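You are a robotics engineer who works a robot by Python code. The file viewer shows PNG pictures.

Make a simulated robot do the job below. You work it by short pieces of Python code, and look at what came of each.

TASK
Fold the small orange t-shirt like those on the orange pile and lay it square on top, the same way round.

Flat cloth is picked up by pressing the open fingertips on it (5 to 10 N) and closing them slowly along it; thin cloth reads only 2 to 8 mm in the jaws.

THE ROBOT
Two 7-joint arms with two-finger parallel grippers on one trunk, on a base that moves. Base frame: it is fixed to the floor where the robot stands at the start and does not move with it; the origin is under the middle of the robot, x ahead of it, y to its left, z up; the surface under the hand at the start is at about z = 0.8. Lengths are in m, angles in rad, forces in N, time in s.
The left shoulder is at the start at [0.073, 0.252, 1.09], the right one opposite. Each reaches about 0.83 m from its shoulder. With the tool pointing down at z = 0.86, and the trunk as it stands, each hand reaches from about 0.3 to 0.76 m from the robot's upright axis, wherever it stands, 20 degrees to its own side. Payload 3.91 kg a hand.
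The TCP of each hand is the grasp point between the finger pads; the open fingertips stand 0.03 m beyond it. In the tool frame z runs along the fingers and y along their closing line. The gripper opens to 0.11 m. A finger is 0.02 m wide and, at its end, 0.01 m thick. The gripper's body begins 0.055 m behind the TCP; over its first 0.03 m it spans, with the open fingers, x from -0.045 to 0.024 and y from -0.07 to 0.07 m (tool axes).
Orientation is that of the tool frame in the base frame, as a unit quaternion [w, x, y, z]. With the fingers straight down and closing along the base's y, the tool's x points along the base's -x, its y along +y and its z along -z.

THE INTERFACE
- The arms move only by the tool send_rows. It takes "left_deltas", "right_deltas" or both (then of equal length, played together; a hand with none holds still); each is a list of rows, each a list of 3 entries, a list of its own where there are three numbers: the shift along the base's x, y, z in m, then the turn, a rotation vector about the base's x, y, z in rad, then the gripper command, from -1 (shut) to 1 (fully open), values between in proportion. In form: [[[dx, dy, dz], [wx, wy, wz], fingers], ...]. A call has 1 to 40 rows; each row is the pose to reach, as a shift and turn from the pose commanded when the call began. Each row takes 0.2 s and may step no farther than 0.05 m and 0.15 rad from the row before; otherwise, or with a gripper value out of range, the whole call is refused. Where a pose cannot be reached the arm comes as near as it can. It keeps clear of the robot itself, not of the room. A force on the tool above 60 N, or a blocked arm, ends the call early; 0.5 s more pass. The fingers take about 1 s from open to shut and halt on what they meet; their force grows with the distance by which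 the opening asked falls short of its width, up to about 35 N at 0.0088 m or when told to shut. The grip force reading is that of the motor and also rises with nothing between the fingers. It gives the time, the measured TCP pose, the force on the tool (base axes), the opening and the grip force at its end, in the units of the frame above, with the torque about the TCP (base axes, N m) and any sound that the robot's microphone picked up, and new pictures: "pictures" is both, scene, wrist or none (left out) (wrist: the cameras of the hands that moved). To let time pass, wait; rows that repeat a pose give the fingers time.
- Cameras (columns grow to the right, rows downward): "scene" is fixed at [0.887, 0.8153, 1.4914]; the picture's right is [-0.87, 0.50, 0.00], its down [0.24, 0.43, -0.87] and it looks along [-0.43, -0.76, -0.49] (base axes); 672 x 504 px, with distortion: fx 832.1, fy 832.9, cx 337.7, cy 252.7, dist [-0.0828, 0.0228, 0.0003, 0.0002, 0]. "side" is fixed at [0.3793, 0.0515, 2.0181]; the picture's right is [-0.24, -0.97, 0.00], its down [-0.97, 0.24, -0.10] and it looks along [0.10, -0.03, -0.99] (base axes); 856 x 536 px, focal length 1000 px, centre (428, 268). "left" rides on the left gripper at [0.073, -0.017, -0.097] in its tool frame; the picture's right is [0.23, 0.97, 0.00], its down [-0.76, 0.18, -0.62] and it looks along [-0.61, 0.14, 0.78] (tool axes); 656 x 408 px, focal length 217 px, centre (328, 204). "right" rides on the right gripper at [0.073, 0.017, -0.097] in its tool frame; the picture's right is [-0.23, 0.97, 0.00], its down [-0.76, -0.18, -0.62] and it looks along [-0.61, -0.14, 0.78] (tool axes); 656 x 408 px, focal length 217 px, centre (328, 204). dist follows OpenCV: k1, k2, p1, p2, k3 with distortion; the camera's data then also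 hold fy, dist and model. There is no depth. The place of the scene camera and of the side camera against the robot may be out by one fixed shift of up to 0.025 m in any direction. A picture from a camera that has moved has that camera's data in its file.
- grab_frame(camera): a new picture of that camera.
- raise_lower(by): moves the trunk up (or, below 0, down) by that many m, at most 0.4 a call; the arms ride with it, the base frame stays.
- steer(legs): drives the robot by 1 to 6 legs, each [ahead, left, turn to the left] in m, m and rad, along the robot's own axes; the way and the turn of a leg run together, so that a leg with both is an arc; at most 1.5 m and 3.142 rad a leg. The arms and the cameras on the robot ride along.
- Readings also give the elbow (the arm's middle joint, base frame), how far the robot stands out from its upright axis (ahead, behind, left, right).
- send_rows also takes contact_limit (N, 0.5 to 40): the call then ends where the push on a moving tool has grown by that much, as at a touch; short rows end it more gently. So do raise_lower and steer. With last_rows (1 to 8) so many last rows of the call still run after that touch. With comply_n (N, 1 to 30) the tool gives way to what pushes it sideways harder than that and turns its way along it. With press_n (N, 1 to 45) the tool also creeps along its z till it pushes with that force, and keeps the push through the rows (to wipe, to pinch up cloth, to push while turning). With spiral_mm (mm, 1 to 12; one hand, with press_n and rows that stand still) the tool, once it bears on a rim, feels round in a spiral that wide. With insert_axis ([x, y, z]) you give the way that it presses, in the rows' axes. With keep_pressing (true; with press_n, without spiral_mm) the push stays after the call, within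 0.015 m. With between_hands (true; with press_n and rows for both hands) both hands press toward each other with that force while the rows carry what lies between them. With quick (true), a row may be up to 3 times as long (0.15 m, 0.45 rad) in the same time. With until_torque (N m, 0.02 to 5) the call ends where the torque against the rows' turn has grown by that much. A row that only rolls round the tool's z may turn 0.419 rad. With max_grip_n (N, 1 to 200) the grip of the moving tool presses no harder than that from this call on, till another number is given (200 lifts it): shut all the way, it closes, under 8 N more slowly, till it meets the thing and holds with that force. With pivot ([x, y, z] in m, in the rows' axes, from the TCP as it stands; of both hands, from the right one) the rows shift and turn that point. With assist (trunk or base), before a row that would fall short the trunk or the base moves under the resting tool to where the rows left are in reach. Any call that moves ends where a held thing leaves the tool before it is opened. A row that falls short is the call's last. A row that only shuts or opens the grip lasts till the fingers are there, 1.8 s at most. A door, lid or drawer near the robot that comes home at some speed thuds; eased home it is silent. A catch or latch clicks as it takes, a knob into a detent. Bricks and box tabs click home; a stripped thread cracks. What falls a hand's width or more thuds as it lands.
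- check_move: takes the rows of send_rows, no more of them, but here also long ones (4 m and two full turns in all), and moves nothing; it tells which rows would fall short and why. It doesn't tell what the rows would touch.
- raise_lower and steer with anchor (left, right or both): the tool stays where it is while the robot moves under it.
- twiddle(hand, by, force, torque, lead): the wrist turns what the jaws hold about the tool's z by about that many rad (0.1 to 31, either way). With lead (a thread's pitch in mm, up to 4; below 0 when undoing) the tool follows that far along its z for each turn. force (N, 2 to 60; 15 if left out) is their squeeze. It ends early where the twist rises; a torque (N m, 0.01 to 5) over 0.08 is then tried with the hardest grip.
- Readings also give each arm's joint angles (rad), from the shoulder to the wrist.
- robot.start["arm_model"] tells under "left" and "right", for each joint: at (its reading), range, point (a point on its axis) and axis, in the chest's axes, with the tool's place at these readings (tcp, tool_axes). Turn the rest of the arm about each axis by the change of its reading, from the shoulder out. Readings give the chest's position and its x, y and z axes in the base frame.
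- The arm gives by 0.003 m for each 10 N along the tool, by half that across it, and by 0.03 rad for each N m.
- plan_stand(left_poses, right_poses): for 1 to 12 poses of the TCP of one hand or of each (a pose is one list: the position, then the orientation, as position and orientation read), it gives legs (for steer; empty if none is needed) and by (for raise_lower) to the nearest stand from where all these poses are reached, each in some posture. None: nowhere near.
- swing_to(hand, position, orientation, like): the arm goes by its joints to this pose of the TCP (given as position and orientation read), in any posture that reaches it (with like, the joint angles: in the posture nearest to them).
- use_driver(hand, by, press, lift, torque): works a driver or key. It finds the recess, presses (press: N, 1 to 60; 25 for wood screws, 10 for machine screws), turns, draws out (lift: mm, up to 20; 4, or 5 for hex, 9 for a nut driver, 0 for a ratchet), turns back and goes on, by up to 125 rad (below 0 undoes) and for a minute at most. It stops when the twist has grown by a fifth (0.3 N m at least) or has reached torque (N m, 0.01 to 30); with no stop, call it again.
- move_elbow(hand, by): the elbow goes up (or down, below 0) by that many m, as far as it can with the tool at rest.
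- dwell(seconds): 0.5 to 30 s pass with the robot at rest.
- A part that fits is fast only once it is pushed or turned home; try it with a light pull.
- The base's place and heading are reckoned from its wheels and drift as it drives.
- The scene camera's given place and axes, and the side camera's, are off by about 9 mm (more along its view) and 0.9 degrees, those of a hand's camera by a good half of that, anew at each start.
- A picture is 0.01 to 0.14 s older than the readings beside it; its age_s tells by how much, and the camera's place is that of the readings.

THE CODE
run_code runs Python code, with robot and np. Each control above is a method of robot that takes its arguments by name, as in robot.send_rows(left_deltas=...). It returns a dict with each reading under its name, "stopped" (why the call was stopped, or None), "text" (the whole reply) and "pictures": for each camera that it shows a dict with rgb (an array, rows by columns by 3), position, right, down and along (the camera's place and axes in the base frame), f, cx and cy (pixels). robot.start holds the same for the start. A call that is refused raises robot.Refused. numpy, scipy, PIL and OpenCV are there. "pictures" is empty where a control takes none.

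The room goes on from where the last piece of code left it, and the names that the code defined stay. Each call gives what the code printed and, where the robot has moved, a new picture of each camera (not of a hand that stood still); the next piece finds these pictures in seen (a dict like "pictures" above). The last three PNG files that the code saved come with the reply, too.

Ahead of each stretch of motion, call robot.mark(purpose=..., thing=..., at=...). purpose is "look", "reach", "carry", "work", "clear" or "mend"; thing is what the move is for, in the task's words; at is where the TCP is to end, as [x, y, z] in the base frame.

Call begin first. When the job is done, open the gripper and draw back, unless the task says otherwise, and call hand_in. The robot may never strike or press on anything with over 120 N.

Request:
begin()

```text
The code runs in /workdir/runs/start0.
clock: 0.0
left_position: [0.43, 0.2579, 1.1158]
left_orientation: [-0.001, -0.004, 1.0, -0.004]
left_ft_force: [0.0, 0.0, 0.0]
left_torque: [0.0, 0.0, 0.0]
left_finger_gap: 0.11
left_gripper_force: 0.0
left_joint angles: [-0.049, 2.304, 0.99, 1.915, 2.22, -1.583, 0.897]
left_elbow: [0.219, 0.483, 1.2828]
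right_position: [0.3931, -0.1838, 1.0809]
right_orientation: [0.003, 0.0, 1.0, -0.002]
right_ft_force: [0.0, 0.0, 0.0]
right_torque: [0.0, 0.0, 0.0]
right_finger_gap: 0.11
right_gripper_force: 0.0
right_joint angles: [2.615, 0.801, -1.567, 2.091, -1.08, 1.712, -1.815]
right_elbow: [0.293, -0.47, 1.2141]
trunk travel left (down, up): [-0.354, 0.16]
robot x, y, heading: [0.0002, 0.0023, -0.002]
stands out: [0.48, 0.3, 0.56, 0.53]
chest position: [0.0553, -0.0, 1.1002]
chest axes: [[0.8619, 0.0, -0.5071], [0.0, 1.0, 0.0], [0.5071, 0.0, 0.8619]]
at 0 s; pictures: scene, right, left, side
```

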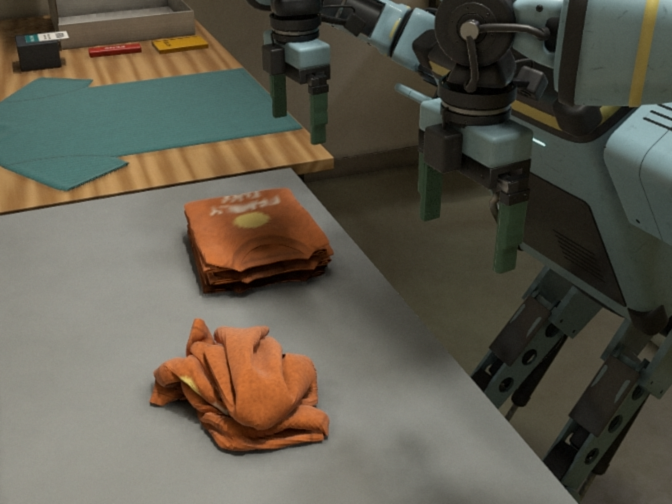

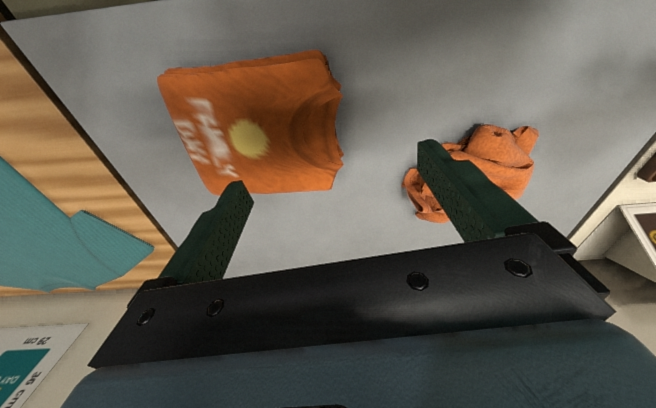

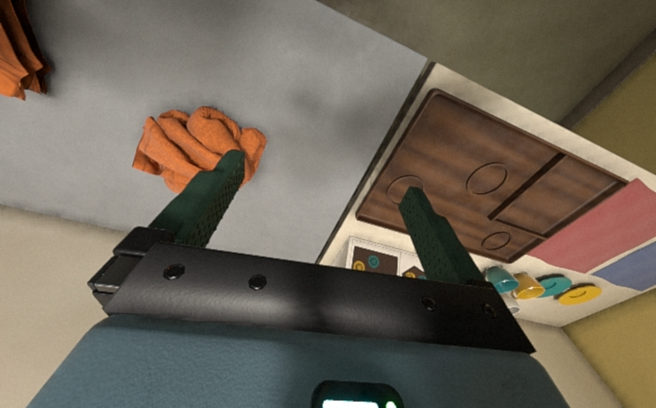

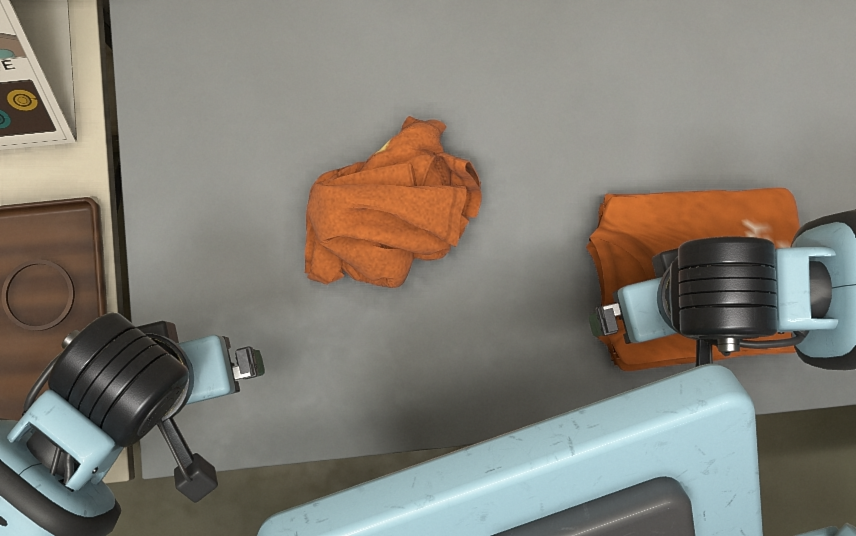

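```python
import numpy as np, cv2
from PIL import Image
S=robot.start
print(S.keys())
for k,p in S['pictures'].items():
    print(k,{a:(b if a!='rgb' else b.shape) for a,b in p.items()})
print(S['arm_model'])
def save(img,name): Image.fromarray(img).save(name)
def crop(p,x0,y0,x1,y1,s=3):
    im=p['rgb'] if isinstance(p,dict) else p
    return cv2.resize(im[y0:y1,x0:x1],None,fx=s,fy=s,interpolation=cv2.INTER_CUBIC)
P=S['pictures']
save(crop(P['scene'],130,160,370,470,4),'a.png')
save(crop(P['right'],140,30,380,220,5),'b.png')
save(crop(P['side'],280,90,520,310,4),'c.png')
```

```text
dict_keys(['stopped', 'text', 'clock', 'left_position', 'left_orientation', 'left_ft_force', 'left_torque', 'left_finger_gap', 'left_gripper_force', 'left_joint angles', 'left_elbow', 'right_position', 'right_orientation', 'right_ft_force', 'right_torque', 'right_finger_gap', 'right_gripper_force', 'right_joint angles', 'right_elbow', 'trunk travel left (down, up)', 'robot x, y, heading', 'stands out', 'chest position', 'chest axes', 'pictures', 'arm_model'])
scene {'position': array([0.887 , 0.8153, 1.4914]), 'right': array([-0.868 ,  0.4966,  0.    ]), 'down': array([ 0.2445,  0.4274, -0.8704]), 'along': array([-0.4322, -0.7555, -0.4924]), 'f': 832.1, 'cx': 337.7, 'cy': 252.7, 'fy': 832.9, 'dist': array([-0.0828,  0.0228,  0.0003,  0.0002,  0.    ]), 'model': 'radial', 'age_s': 0.044, 'rgb': (504, 672, 3)}
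right {'position': array([ 0.3199, -0.1663,  1.1777]), 'right': array([ 0.2279,  0.9736, -0.0024]), 'down': array([ 0.7587, -0.176 ,  0.6272]), 'along': array([ 0.6102, -0.1448, -0.7789]), 'f': 217.0, 'cx': 328.0, 'cy': 204.0, 'age_s': 0.029, 'rgb': (408, 656, 3)}
left {'position': array([0.3578, 0.241 , 1.2132]), 'right': array([-0.2344,  0.9721, -0.0065]), 'down': array([0.7622, 0.1879, 0.6194]), 'along': array([ 0.6033,  0.1402, -0.7851]), 'f': 217.0, 'cx': 328.0, 'cy': 204.0, 'age_s': 0.042, 'rgb': (408, 656, 3)}
side {'position': array([0.3793, 0.0515, 2.0181]), 'right': array([-0.2416, -0.9704,  0.    ]), 'down': array([-0.9652,  0.2403, -0.1037]), 'along': array([ 0.1006, -0.025 , -0.9946]), 'f': 1000.2, 'cx': 428.0, 'cy': 268.0, 'age_s': 0.095, 'rgb': (536, 856, 3)}
{'left': {'at': [-0.04817, 2.30349, 0.9889, 1.91498, 2.22058, -1.58301, 0.89727], 'range': [[-1.15192, 2.96706], [-0.40143, 2.56563], [-2.56563, 2.56563], [0.03491, 2.51327], [-2.86234, 2.86234], [-2.00713, 2.00713], [-3.00197, 3.00197]], 'point': [[0.02, 0.182, 0.0], [0.02, 0.252, 0.0], [0.0232, 0.3262, 0.0667], [0.0481, 0.4827, 0.2401], [0.1074, 0.4216, 0.2978], [0.2189, 0.2593, 0.3675], [0.2467, 0.259, 0.32]], 'axis': [[0.0, -1.0, 0.0], [0.9988, 0.0, -0.0482], [-0.0322, -0.7434, -0.668], [0.8147, 0.3676, -0.4484], [-0.5341, 0.7768, -0.3336], [-0.6726, -0.6295, -0.389], [-0.5056, 0.0071, 0.8627]], 'slides': [False, False, False, False, False, False, False], 'tcp': [0.315, 0.258, 0.2036], 'tool_axes': [[-0.8627, -0.0074, -0.5056], [-0.0028, 0.9999, -0.0098], [0.5056, -0.0071, -0.8627]]}, 'right': {'at': [2.61415, 0.80093, -1.56678, 2.0916, -1.08036, 1.71147, -1.81532], 'range': [[-1.15192, 2.96706], [-0.40143, 2.56563], [-2.56563, 2.56563], [0.03491, 2.51327], [-2.86234, 2.86234], [-2.00713, 2.00713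], [-3.00197, 3.00197]], 'point': [[0.02, -0.182, 0.0], [0.02, -0.252, 0.0], [0.055, -0.3237, 0.06], [0.1473, -0.4701, 0.2188], [0.1752, -0.3839, 0.2674], [0.2037, -0.1831, 0.3177], [0.2318, -0.1833, 0.2705]], 'axis': [[0.0, -1.0, 0.0], [0.8641, 0.0, -0.5034], [0.3504, -0.718, 0.6015], [-0.8655, -0.0027, 0.5009], [0.1362, 0.961, 0.2406], [-0.8329, 0.2426, -0.4974], [0.512, -0.0033, -0.859]], 'slides': [False, False, False, False, False, False, False], 'tcp': [0.3009, -0.1838, 0.1545], 'tool_axes': [[-0.859, 0.0005, -0.512], [0.0021, 1.0, -0.0026], [0.512, -0.0033, -0.859]]}}
at 0 s; pictures: a.png, b.png, c.png
```

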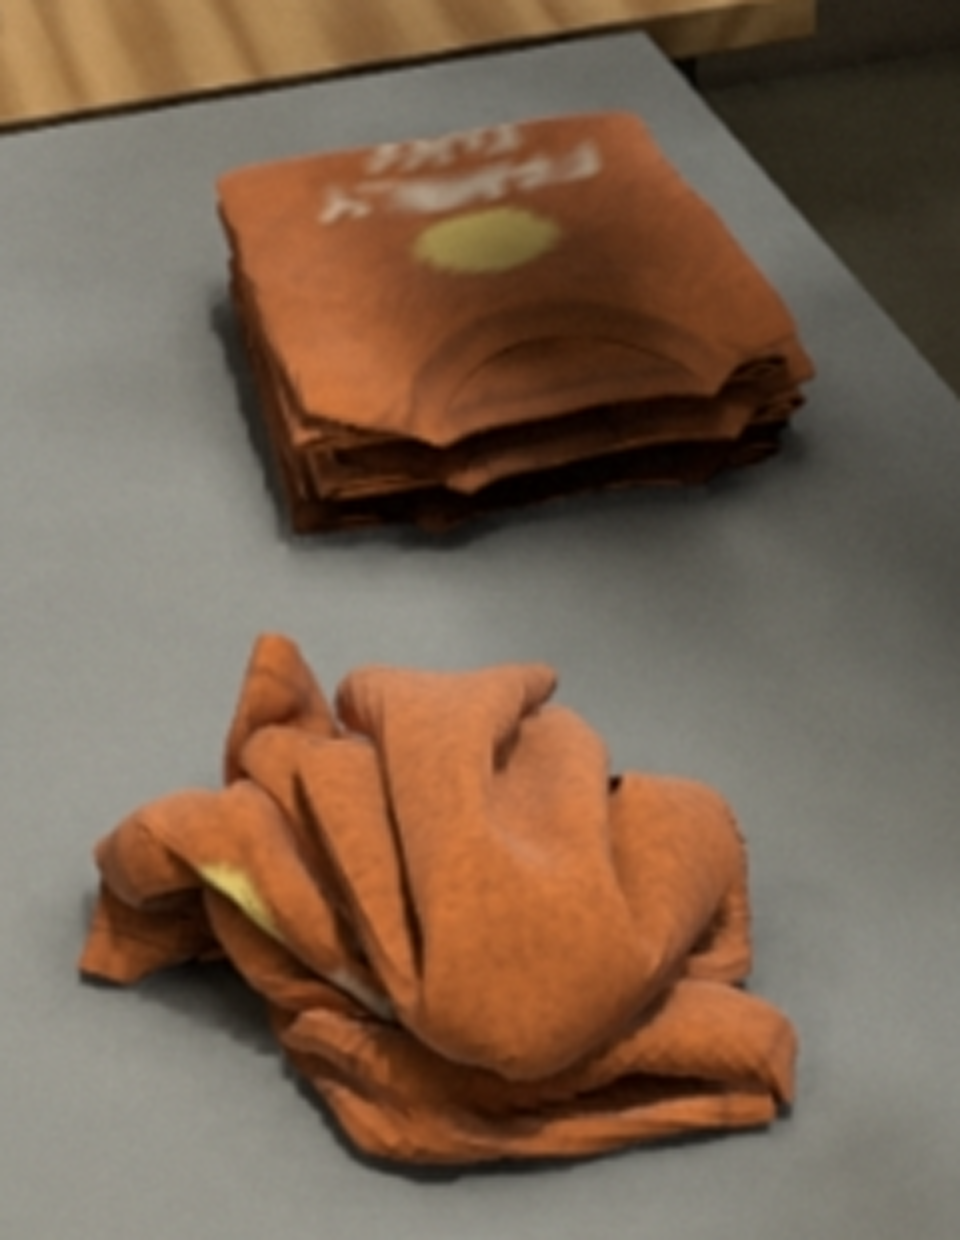

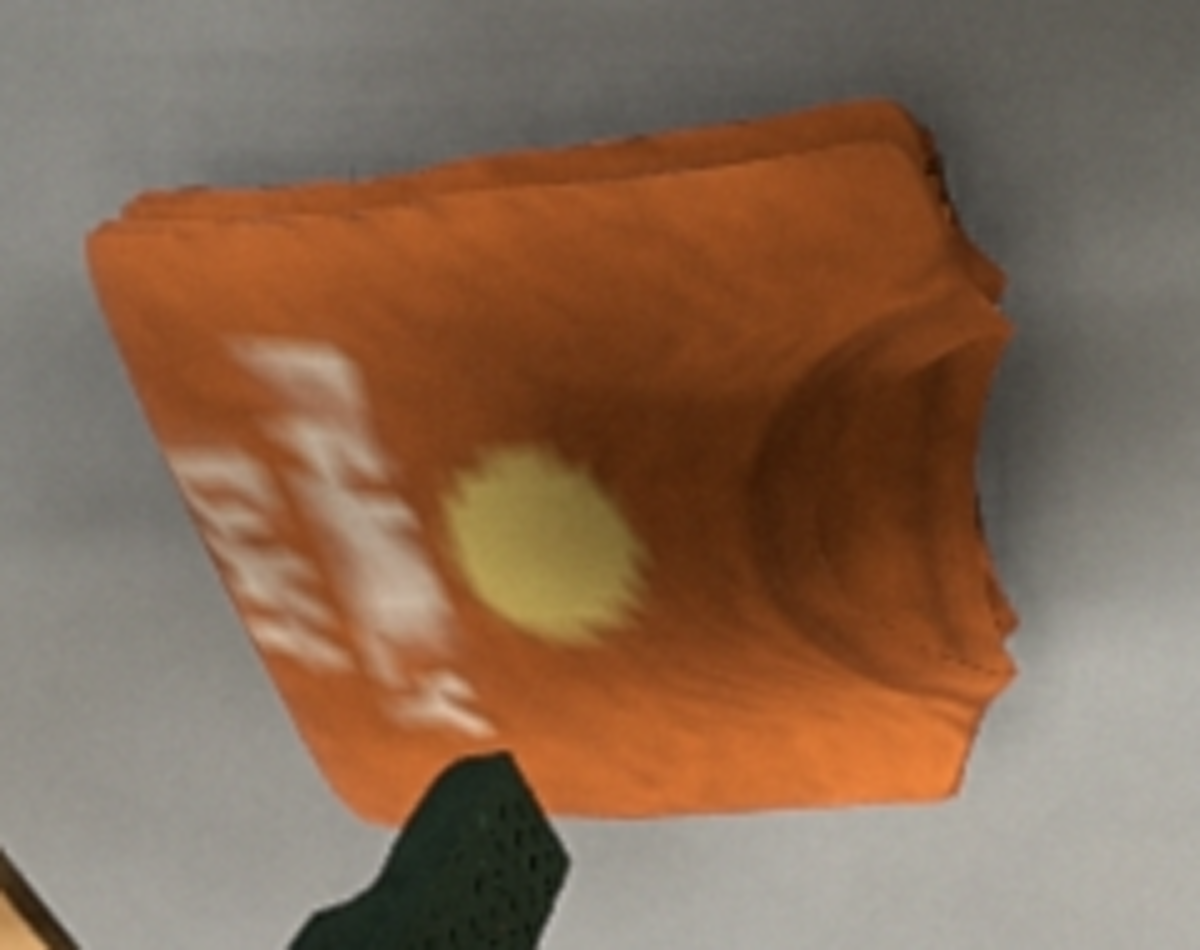

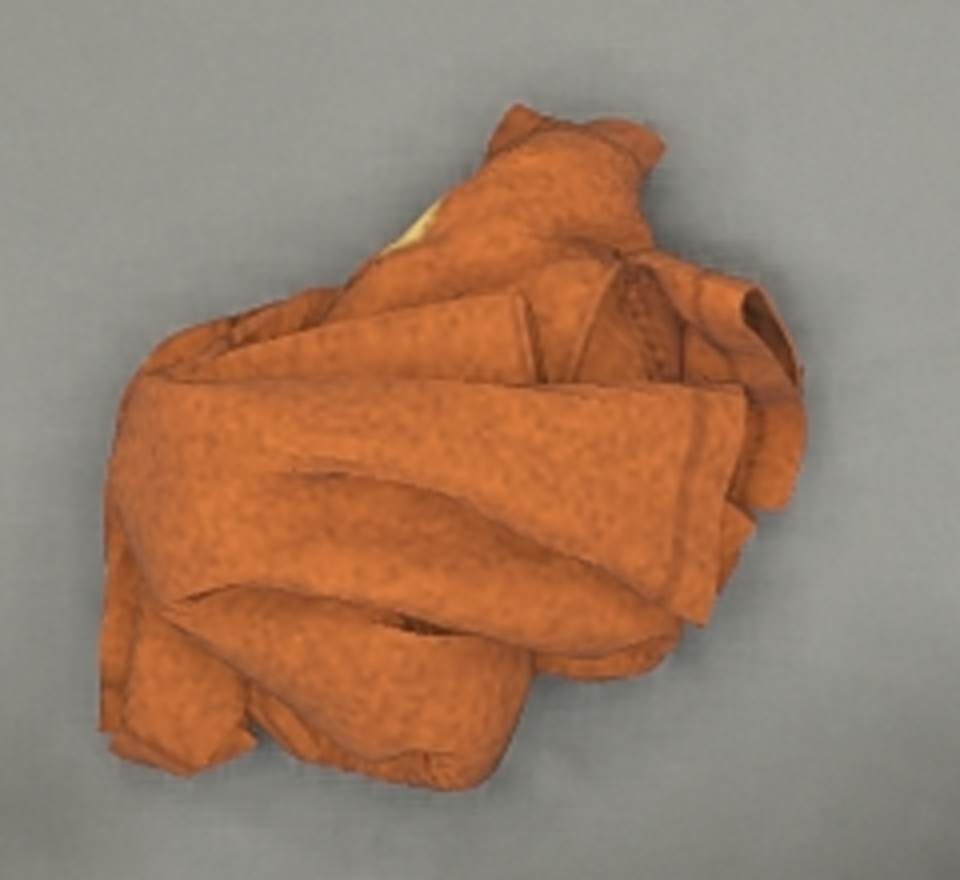

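```python
def proj(p,X):
    X=np.asarray(X,float); d=X-p['position']
    z=d@p['along']; x=(d@p['right'])/z; y=(d@p['down'])/z
    if 'dist' in p and p.get('dist') is not None:
        k1,k2,p1,p2,k3=p['dist']; r2=x*x+y*y
        f=1+k1*r2+k2*r2**2+k3*r2**3
        x,y=x*f+2*p1*x*y+p2*(r2+2*x*x), y*f+p1*(r2+2*y*y)+2*p2*x*y
    u=p['cx']+p['f']*x; v=p['cy']+p.get('fy',p['f'])*y
    u=np.where(z>0,u,-1e4)
    return np.stack([u,v],-1)
def ray(p,u,v):
    x=(u-p['cx'])/p['f']; y=(v-p['cy'])/p.get('fy',p['f'])
    if 'dist' in p and p.get('dist') is not None:
        K=np.array([[p['f'],0,p['cx']],[0,p.get('fy',p['f']),p['cy']],[0,0,1]])
        x,y=cv2.undistortPoints(np.array([[[u,v]]],float),K,np.array(p['dist'],float))[0,0]
    d=p['along']+x*p['right']+y*p['down']; return d/np.linalg.norm(d)
def bp(p,u,v,z=0.8):
    d=ray(p,u,v); return p['position']+d*(z-p['position'][2])/d[2]
def tri(obs):
    A=np.zeros((3,3));b=np.zeros(3)
    for p,u,v in obs:
        d=ray(p,u,v); M=np.eye(3)-np.outer(d,d); A+=M;b+=M@p['position']
    X=np.linalg.solve(A,b)
    return X,[np.round(proj(p,X)-[u,v],1) for p,u,v in obs]
def ortho(p,z=0.8,xr=(0.15,0.95),yr=(-0.6,0.6),s=1000,grid=0.1):
    # picture: up=+x, left=+y
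    H=int((xr[1]-xr[0])*s);W=int((yr[1]-yr[0])*s)
    xs=xr[1]-np.arange(H)/s; ys=yr[1]-np.arange(W)/s
    X=np.stack([np.repeat(xs[:,None],W,1),np.repeat(ys[None],H,0),np.full((H,W),z)],-1)
    uv=proj(p,X).astype(np.float32)
    im=cv2.remap(p['rgb'],uv[...,0],uv[...,1],cv2.INTER_CUBIC)
    if grid:
        ov=im.copy()
        for x in np.arange(np.ceil(xr[0]/grid)*grid,xr[1],grid):
            r=int(round((xr[1]-x)*s)); cv2.line(ov,(0,r),(W,r),(0,255,255),1); cv2.putText(im,'%.2f'%x,(2,r-2),0,0.45,(255,255,0),1);cv2.putText(ov,'%.2f'%x,(2,r-2),0,0.45,(255,255,0),1)
        for y in np.arange(np.ceil(yr[0]/grid)*grid,yr[1],grid):
            c=int(round((yr[1]-y)*s)); cv2.line(ov,(c,0),(c,H),(0,255,255),1); cv2.putText(im,'%.2f'%y,(c+2,12),0,0.45,(255,255,0),1);cv2.putText(ov,'%.2f'%y,(c+2,12),0,0.45,(255,255,0),1)
        im=cv2.addWeighted(im,0.7,ov,0.3,0)
    return im
save(ortho(P['side'],xr=(0.15,1.15),yr=(-0.7,0.6)),'a.png')
save(ortho(P['scene'],xr=(0.15,1.15),yr=(-0.7,0.6)),'b.png')
save(ortho(P['right'],xr=(0.15,1.15),yr=(-0.7,0.6)),'c.png')
```

```text
at 0 s; pictures: a.png, b.png, c.png
```

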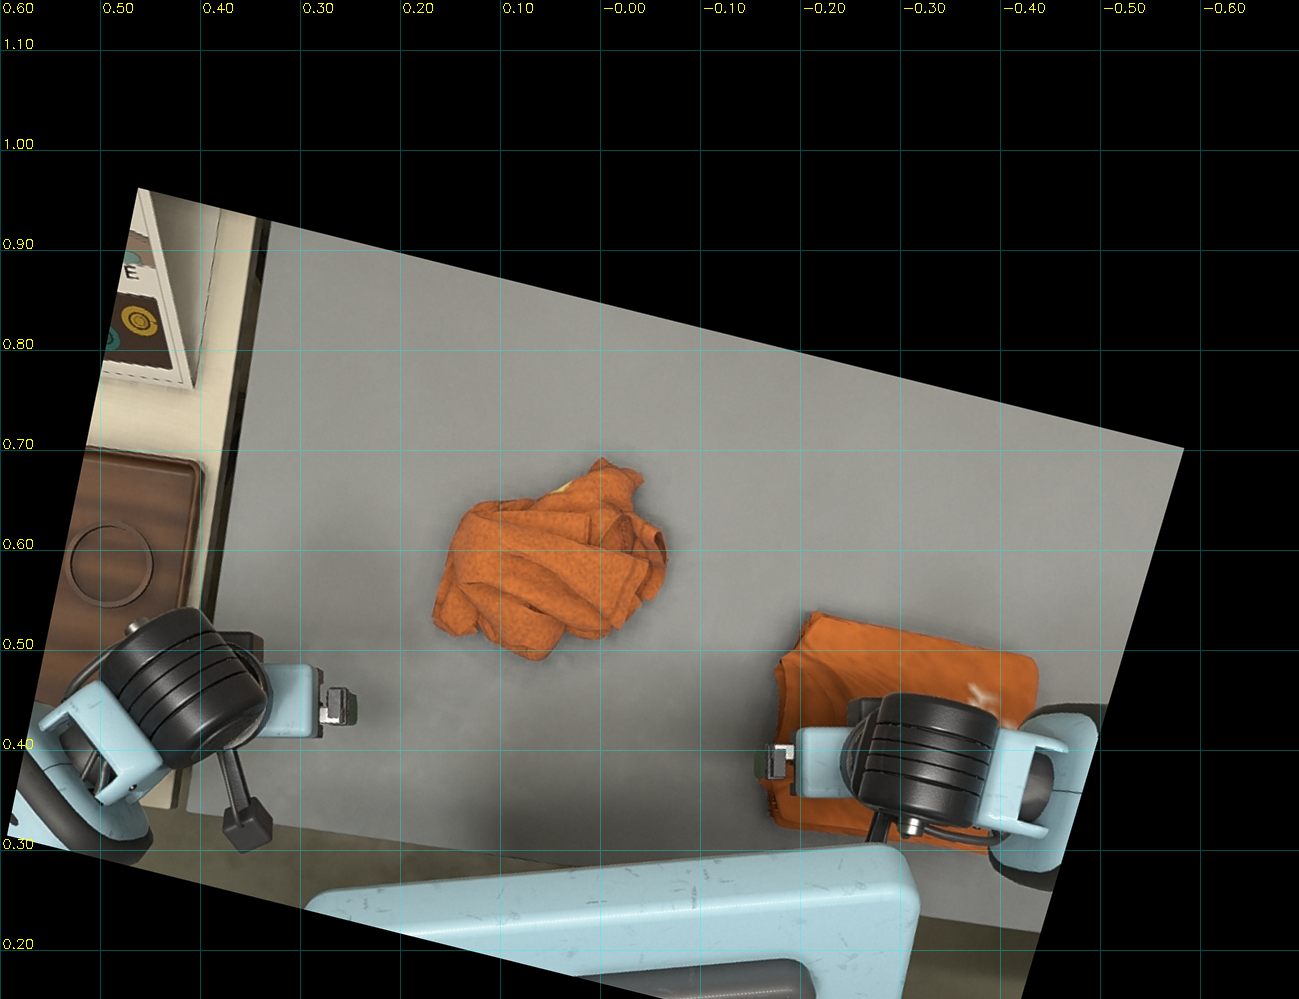

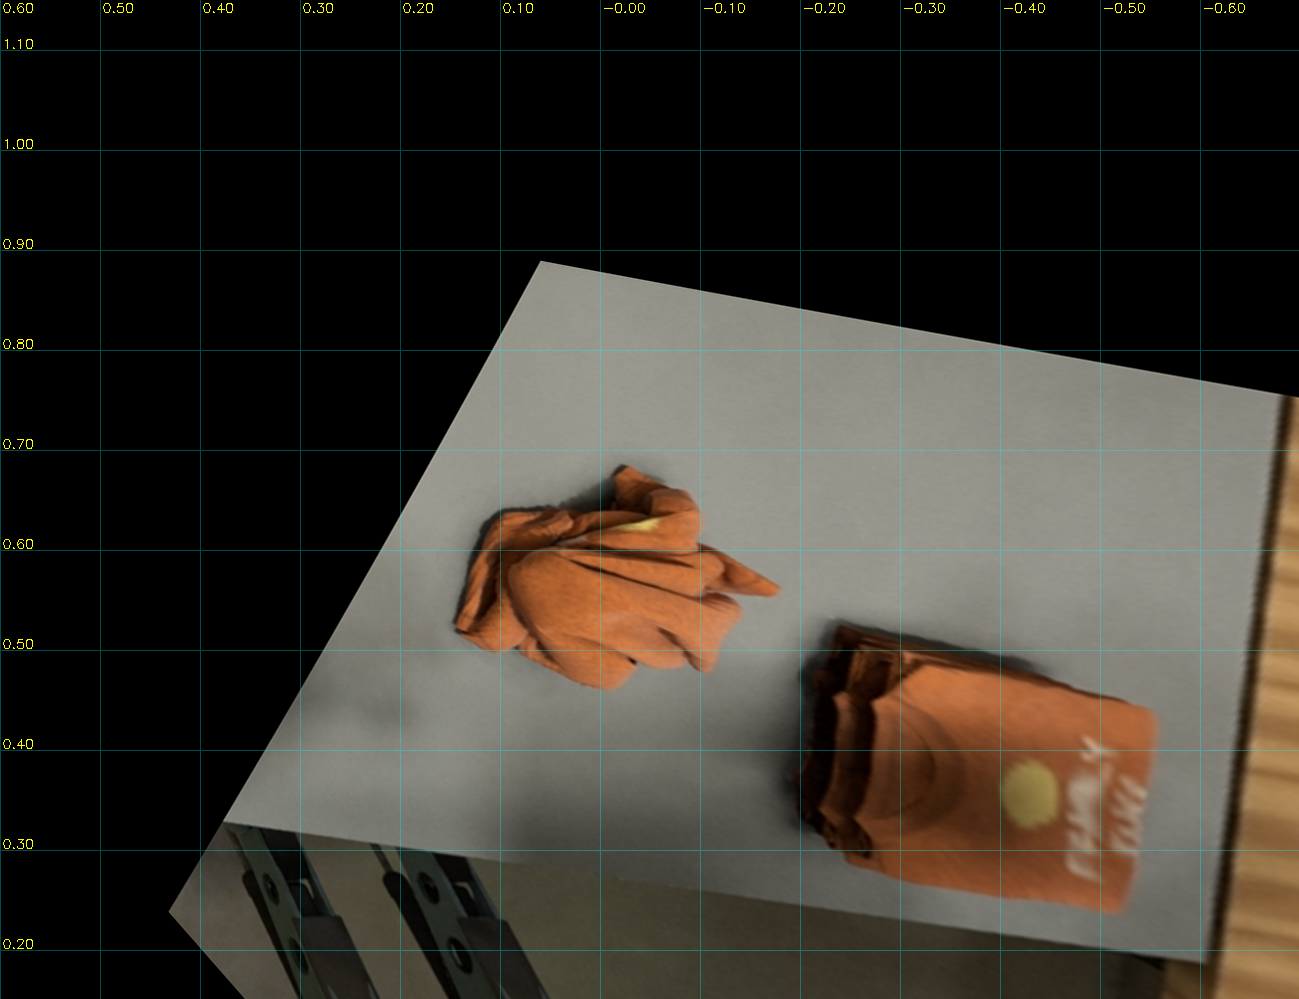

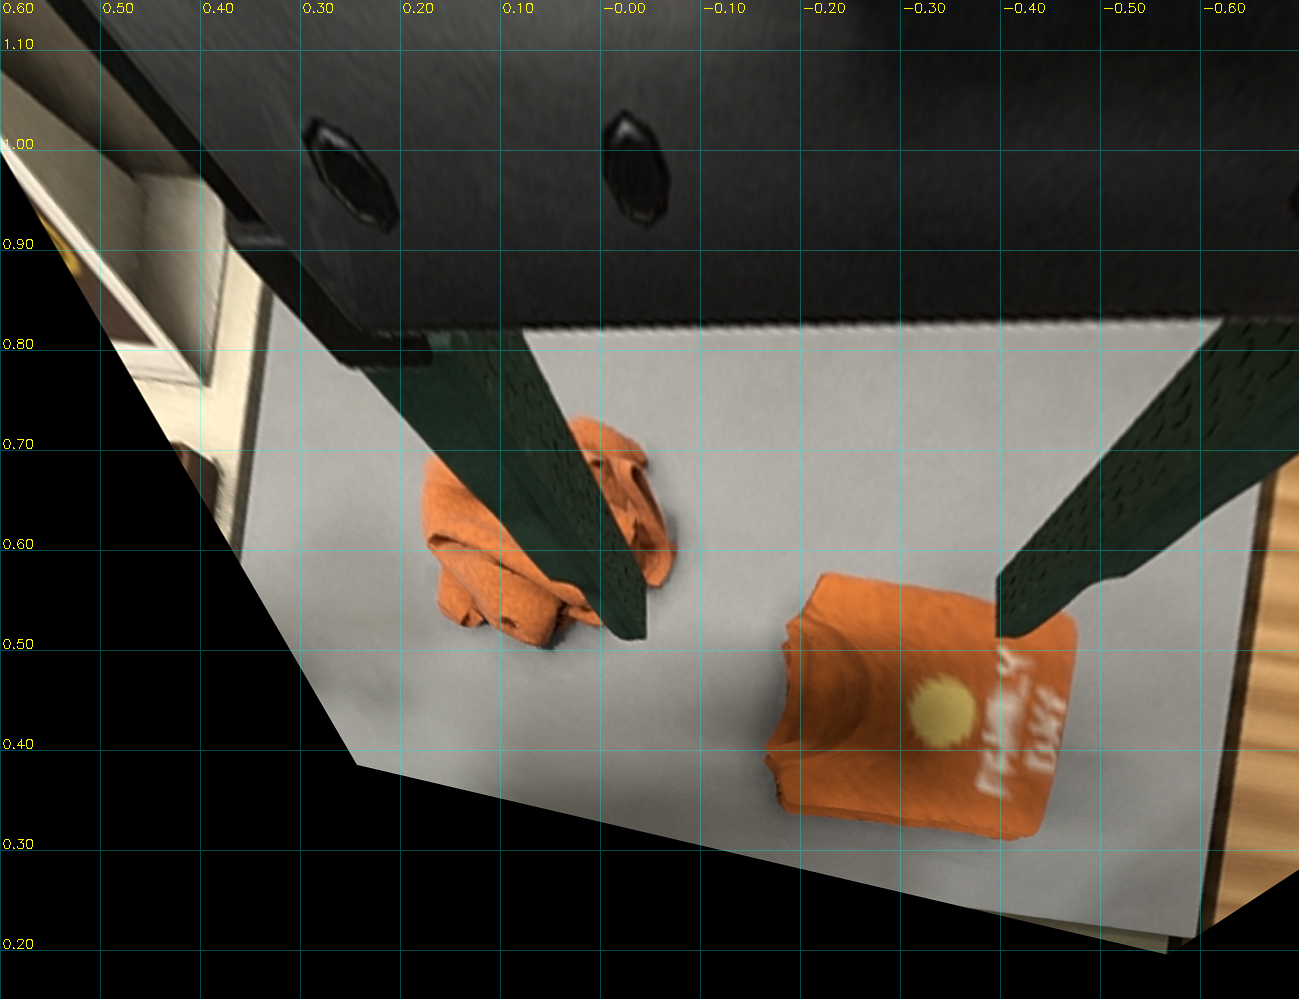

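```python
def avg(cam,n=6):
    ps=[robot.grab_frame(camera=cam)['pictures'][cam] for i in range(n)]
    p=dict(ps[-1]); p['rgb']=np.mean([q['rgb'].astype(np.float32) for q in ps],0).round().astype(np.uint8)
    return p
def enh(im,clip=3.0):
    lab=cv2.cvtColor(im,cv2.COLOR_RGB2LAB)
    lab[...,0]=cv2.createCLAHE(clip,(4,4)).apply(lab[...,0])
    return cv2.cvtColor(lab,cv2.COLOR_LAB2RGB)
A={c:avg(c) for c in ['side','scene','left','right']}
A0=A
save(enh(crop(A['side'],290,100,500,300,6)),'a.png')
save(enh(crop(A['scene'],140,305,340,465,6)),'b.png')
save(np.hstack([enh(crop(A['left'],120,90,280,210,5)),enh(crop(A['right'],390,110,550,230,5))]),'c.png')
pts={'colA':((240.75,270.75),(343,164.4)),'colB':((308.75,258.25),(342.6,95)),'shA':((206.25,262.5),(331.4,189)),'shB':((326.25,248.75),(321,59.6)),'botB':((288.75,188.25),(157.6,77.6)),'botA':((184.25,204.5),(213,194.4)),'sun':((251.75,220),(249,139))}
for k,(a,b) in pts.items():
    X,e=tri([(P['scene'],*a),(P['right'],*b)]);print(k,X.round(3),e)
```

```text
colA [ 0.488 -0.18   0.862] [array([-2.7, -1.2]), array([ 1. , -2.5])]
colB [ 0.386 -0.161  0.863] [array([-3.6, -0.7]), array([ 1.5, -4.4])]
shA [ 0.528 -0.209  0.872] [array([-0.8, -0.5]), array([ 0.3, -0.8])]
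shB [ 0.343 -0.18   0.857] [array([-2.6, -0.2]), array([ 1. , -3.7])]
botB [ 0.312 -0.372  0.879] [array([-3.4, -1.5]), array([ 1.1, -5.5])]
botA [ 0.488 -0.408  0.875] [array([-1.5, -1.4]), array([ 1. , -1.8])]
sun [ 0.412 -0.305  0.871] [array([-2.1, -1.1]), array([ 0.9, -2.6])]
at 0 s; pictures: a.png, b.png, c.png
```

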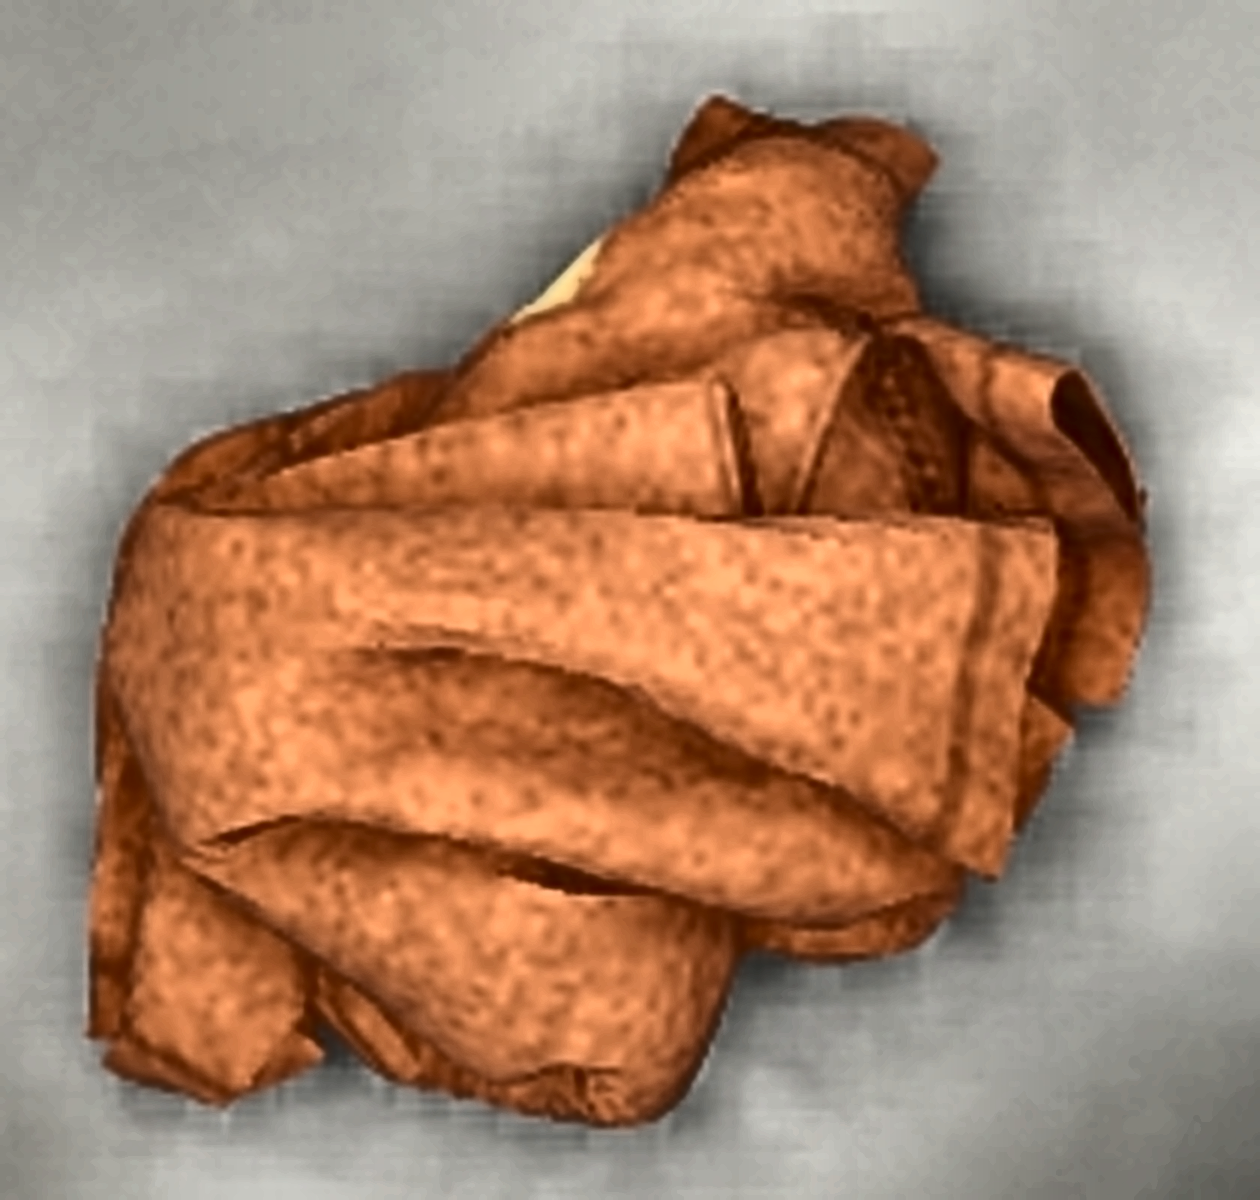

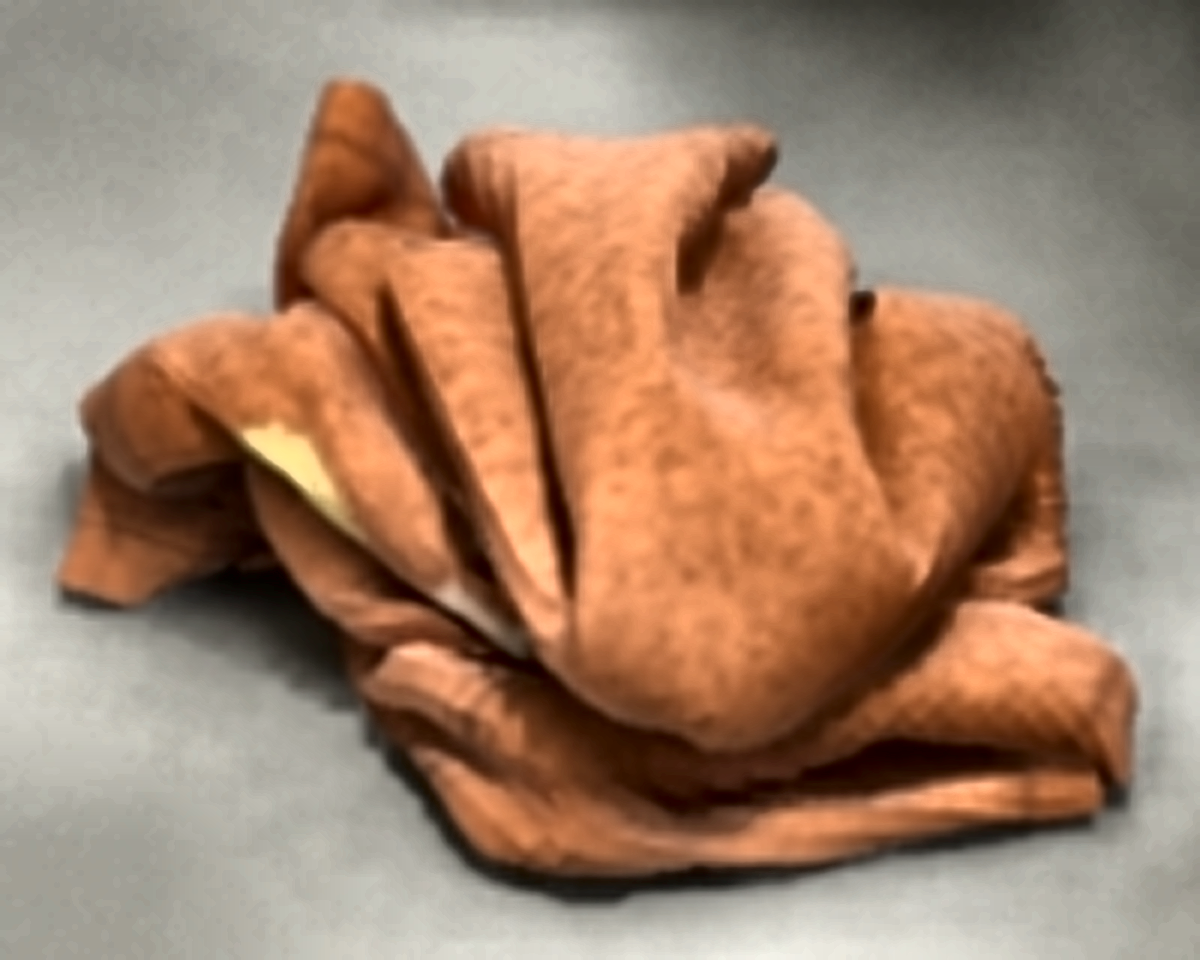

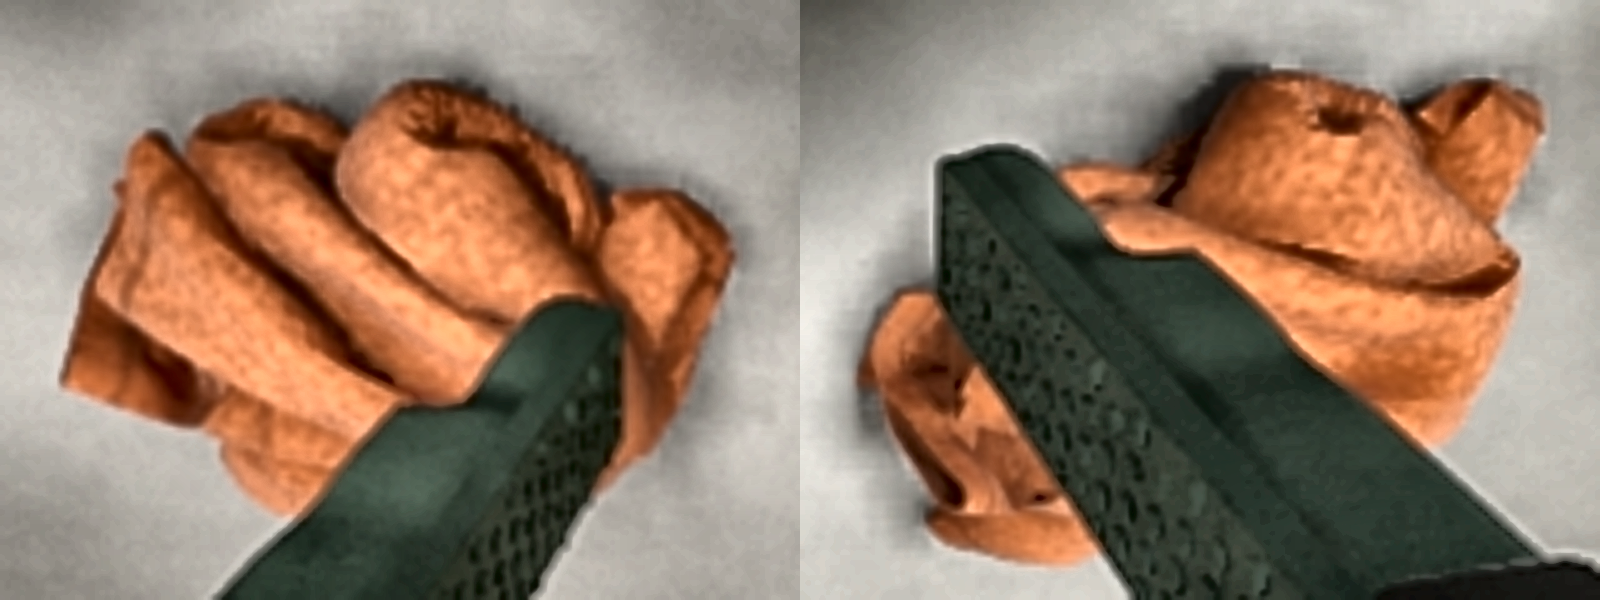

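```python
from scipy.spatial.transform import Rotation as Rot
def q2R(q): return Rot.from_quat([q[1],q[2],q[3],q[0]])
def R2q(R): x,y,z,w=R.as_quat(); return [w,x,y,z]
def fingerpts(r,h):
    p=np.array(r[h+'_position']);R=q2R(r[h+'_orientation']);g=r[h+'_finger_gap']/2
    out=[]
    for s in(-1,1):
        for dx in(-.01,.01):
            for dy in(0,.01):
                out.append(p+R.apply([dx,s*(g+dy),0.03]))
    return np.array(out)
def draw(p,pts,box,s=4,col=(255,0,0)):
    im=crop(p,*box,s).copy()
    for u,v in proj(p,pts):
        cv2.circle(im,(int((u+.5-box[0])*s),int((v+.5-box[1])*s)),3,col,-1)
    return im
fp=np.vstack([fingerpts(S,'left'),fingerpts(S,'right')])
save(draw(A['scene'],fp,(250,60,540,290),4),'a.png')
save(np.hstack([draw(A['side'],fp,(200,310,300,410),6),draw(A['side'],fp,(560,270,660,370),6)]),'b.png')
save(np.vstack([draw(A['left'],fp,(180,110,480,260),4),draw(A['right'],fp,(180,110,480,260),4)]),'c.png')
sd=lambda x,y:(290+x/6,100+y/6); sc=lambda x,y:(140+x/6,305+y/6); lf=lambda x,y:(120+x/5,90+y/5)
for k,o in {'hemNear':[(A['side'],*sd(995,878)),(A['scene'],*sc(772,135)),(A['left'],*lf(150,132))],
 'hemFar':[(A['side'],*sd(1055,522)),(A['scene'],*sc(460,140)),(A['left'],*lf(95,285))],
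 'sleeve':[(A['side'],*sd(1060,375)),(A['scene'],*sc(345,80)),(A['left'],*lf(62,385))],
 'tipFar':[(A['side'],*sd(715,97)),(A['scene'],*sc(58,588))],
 'leftcorner':[(A['side'],*sd(88,1035)),(A['scene'],*sc(1100,805))]}.items():
    X,e=tri(o);print(k,X.round(3),e)
```

```text
hemNear [ 0.518 -0.011  0.867] [array([-4.1, -3.5]), array([0.6, 1.4]), array([-4.8, -3.7])]
hemFar [ 0.579 -0.041  0.868] [array([-2.5, -1.2]), array([0.5, 1.7]), array([-3.5, -1.2])]
sleeve [ 0.604 -0.045  0.891] [array([-4.5, -1.7]), array([-0.6,  1.2]), array([-4.5, -2.6])]
tipFar [ 0.689 -0.002  0.818] [array([ 0.2, -1.1]), array([1.1, 0.2])]
leftcorner [0.533 0.166 0.821] [array([ 0.4, -1.5]), array([1.6, 0.1])]
at 0 s; pictures: a.png, b.png, c.png
```

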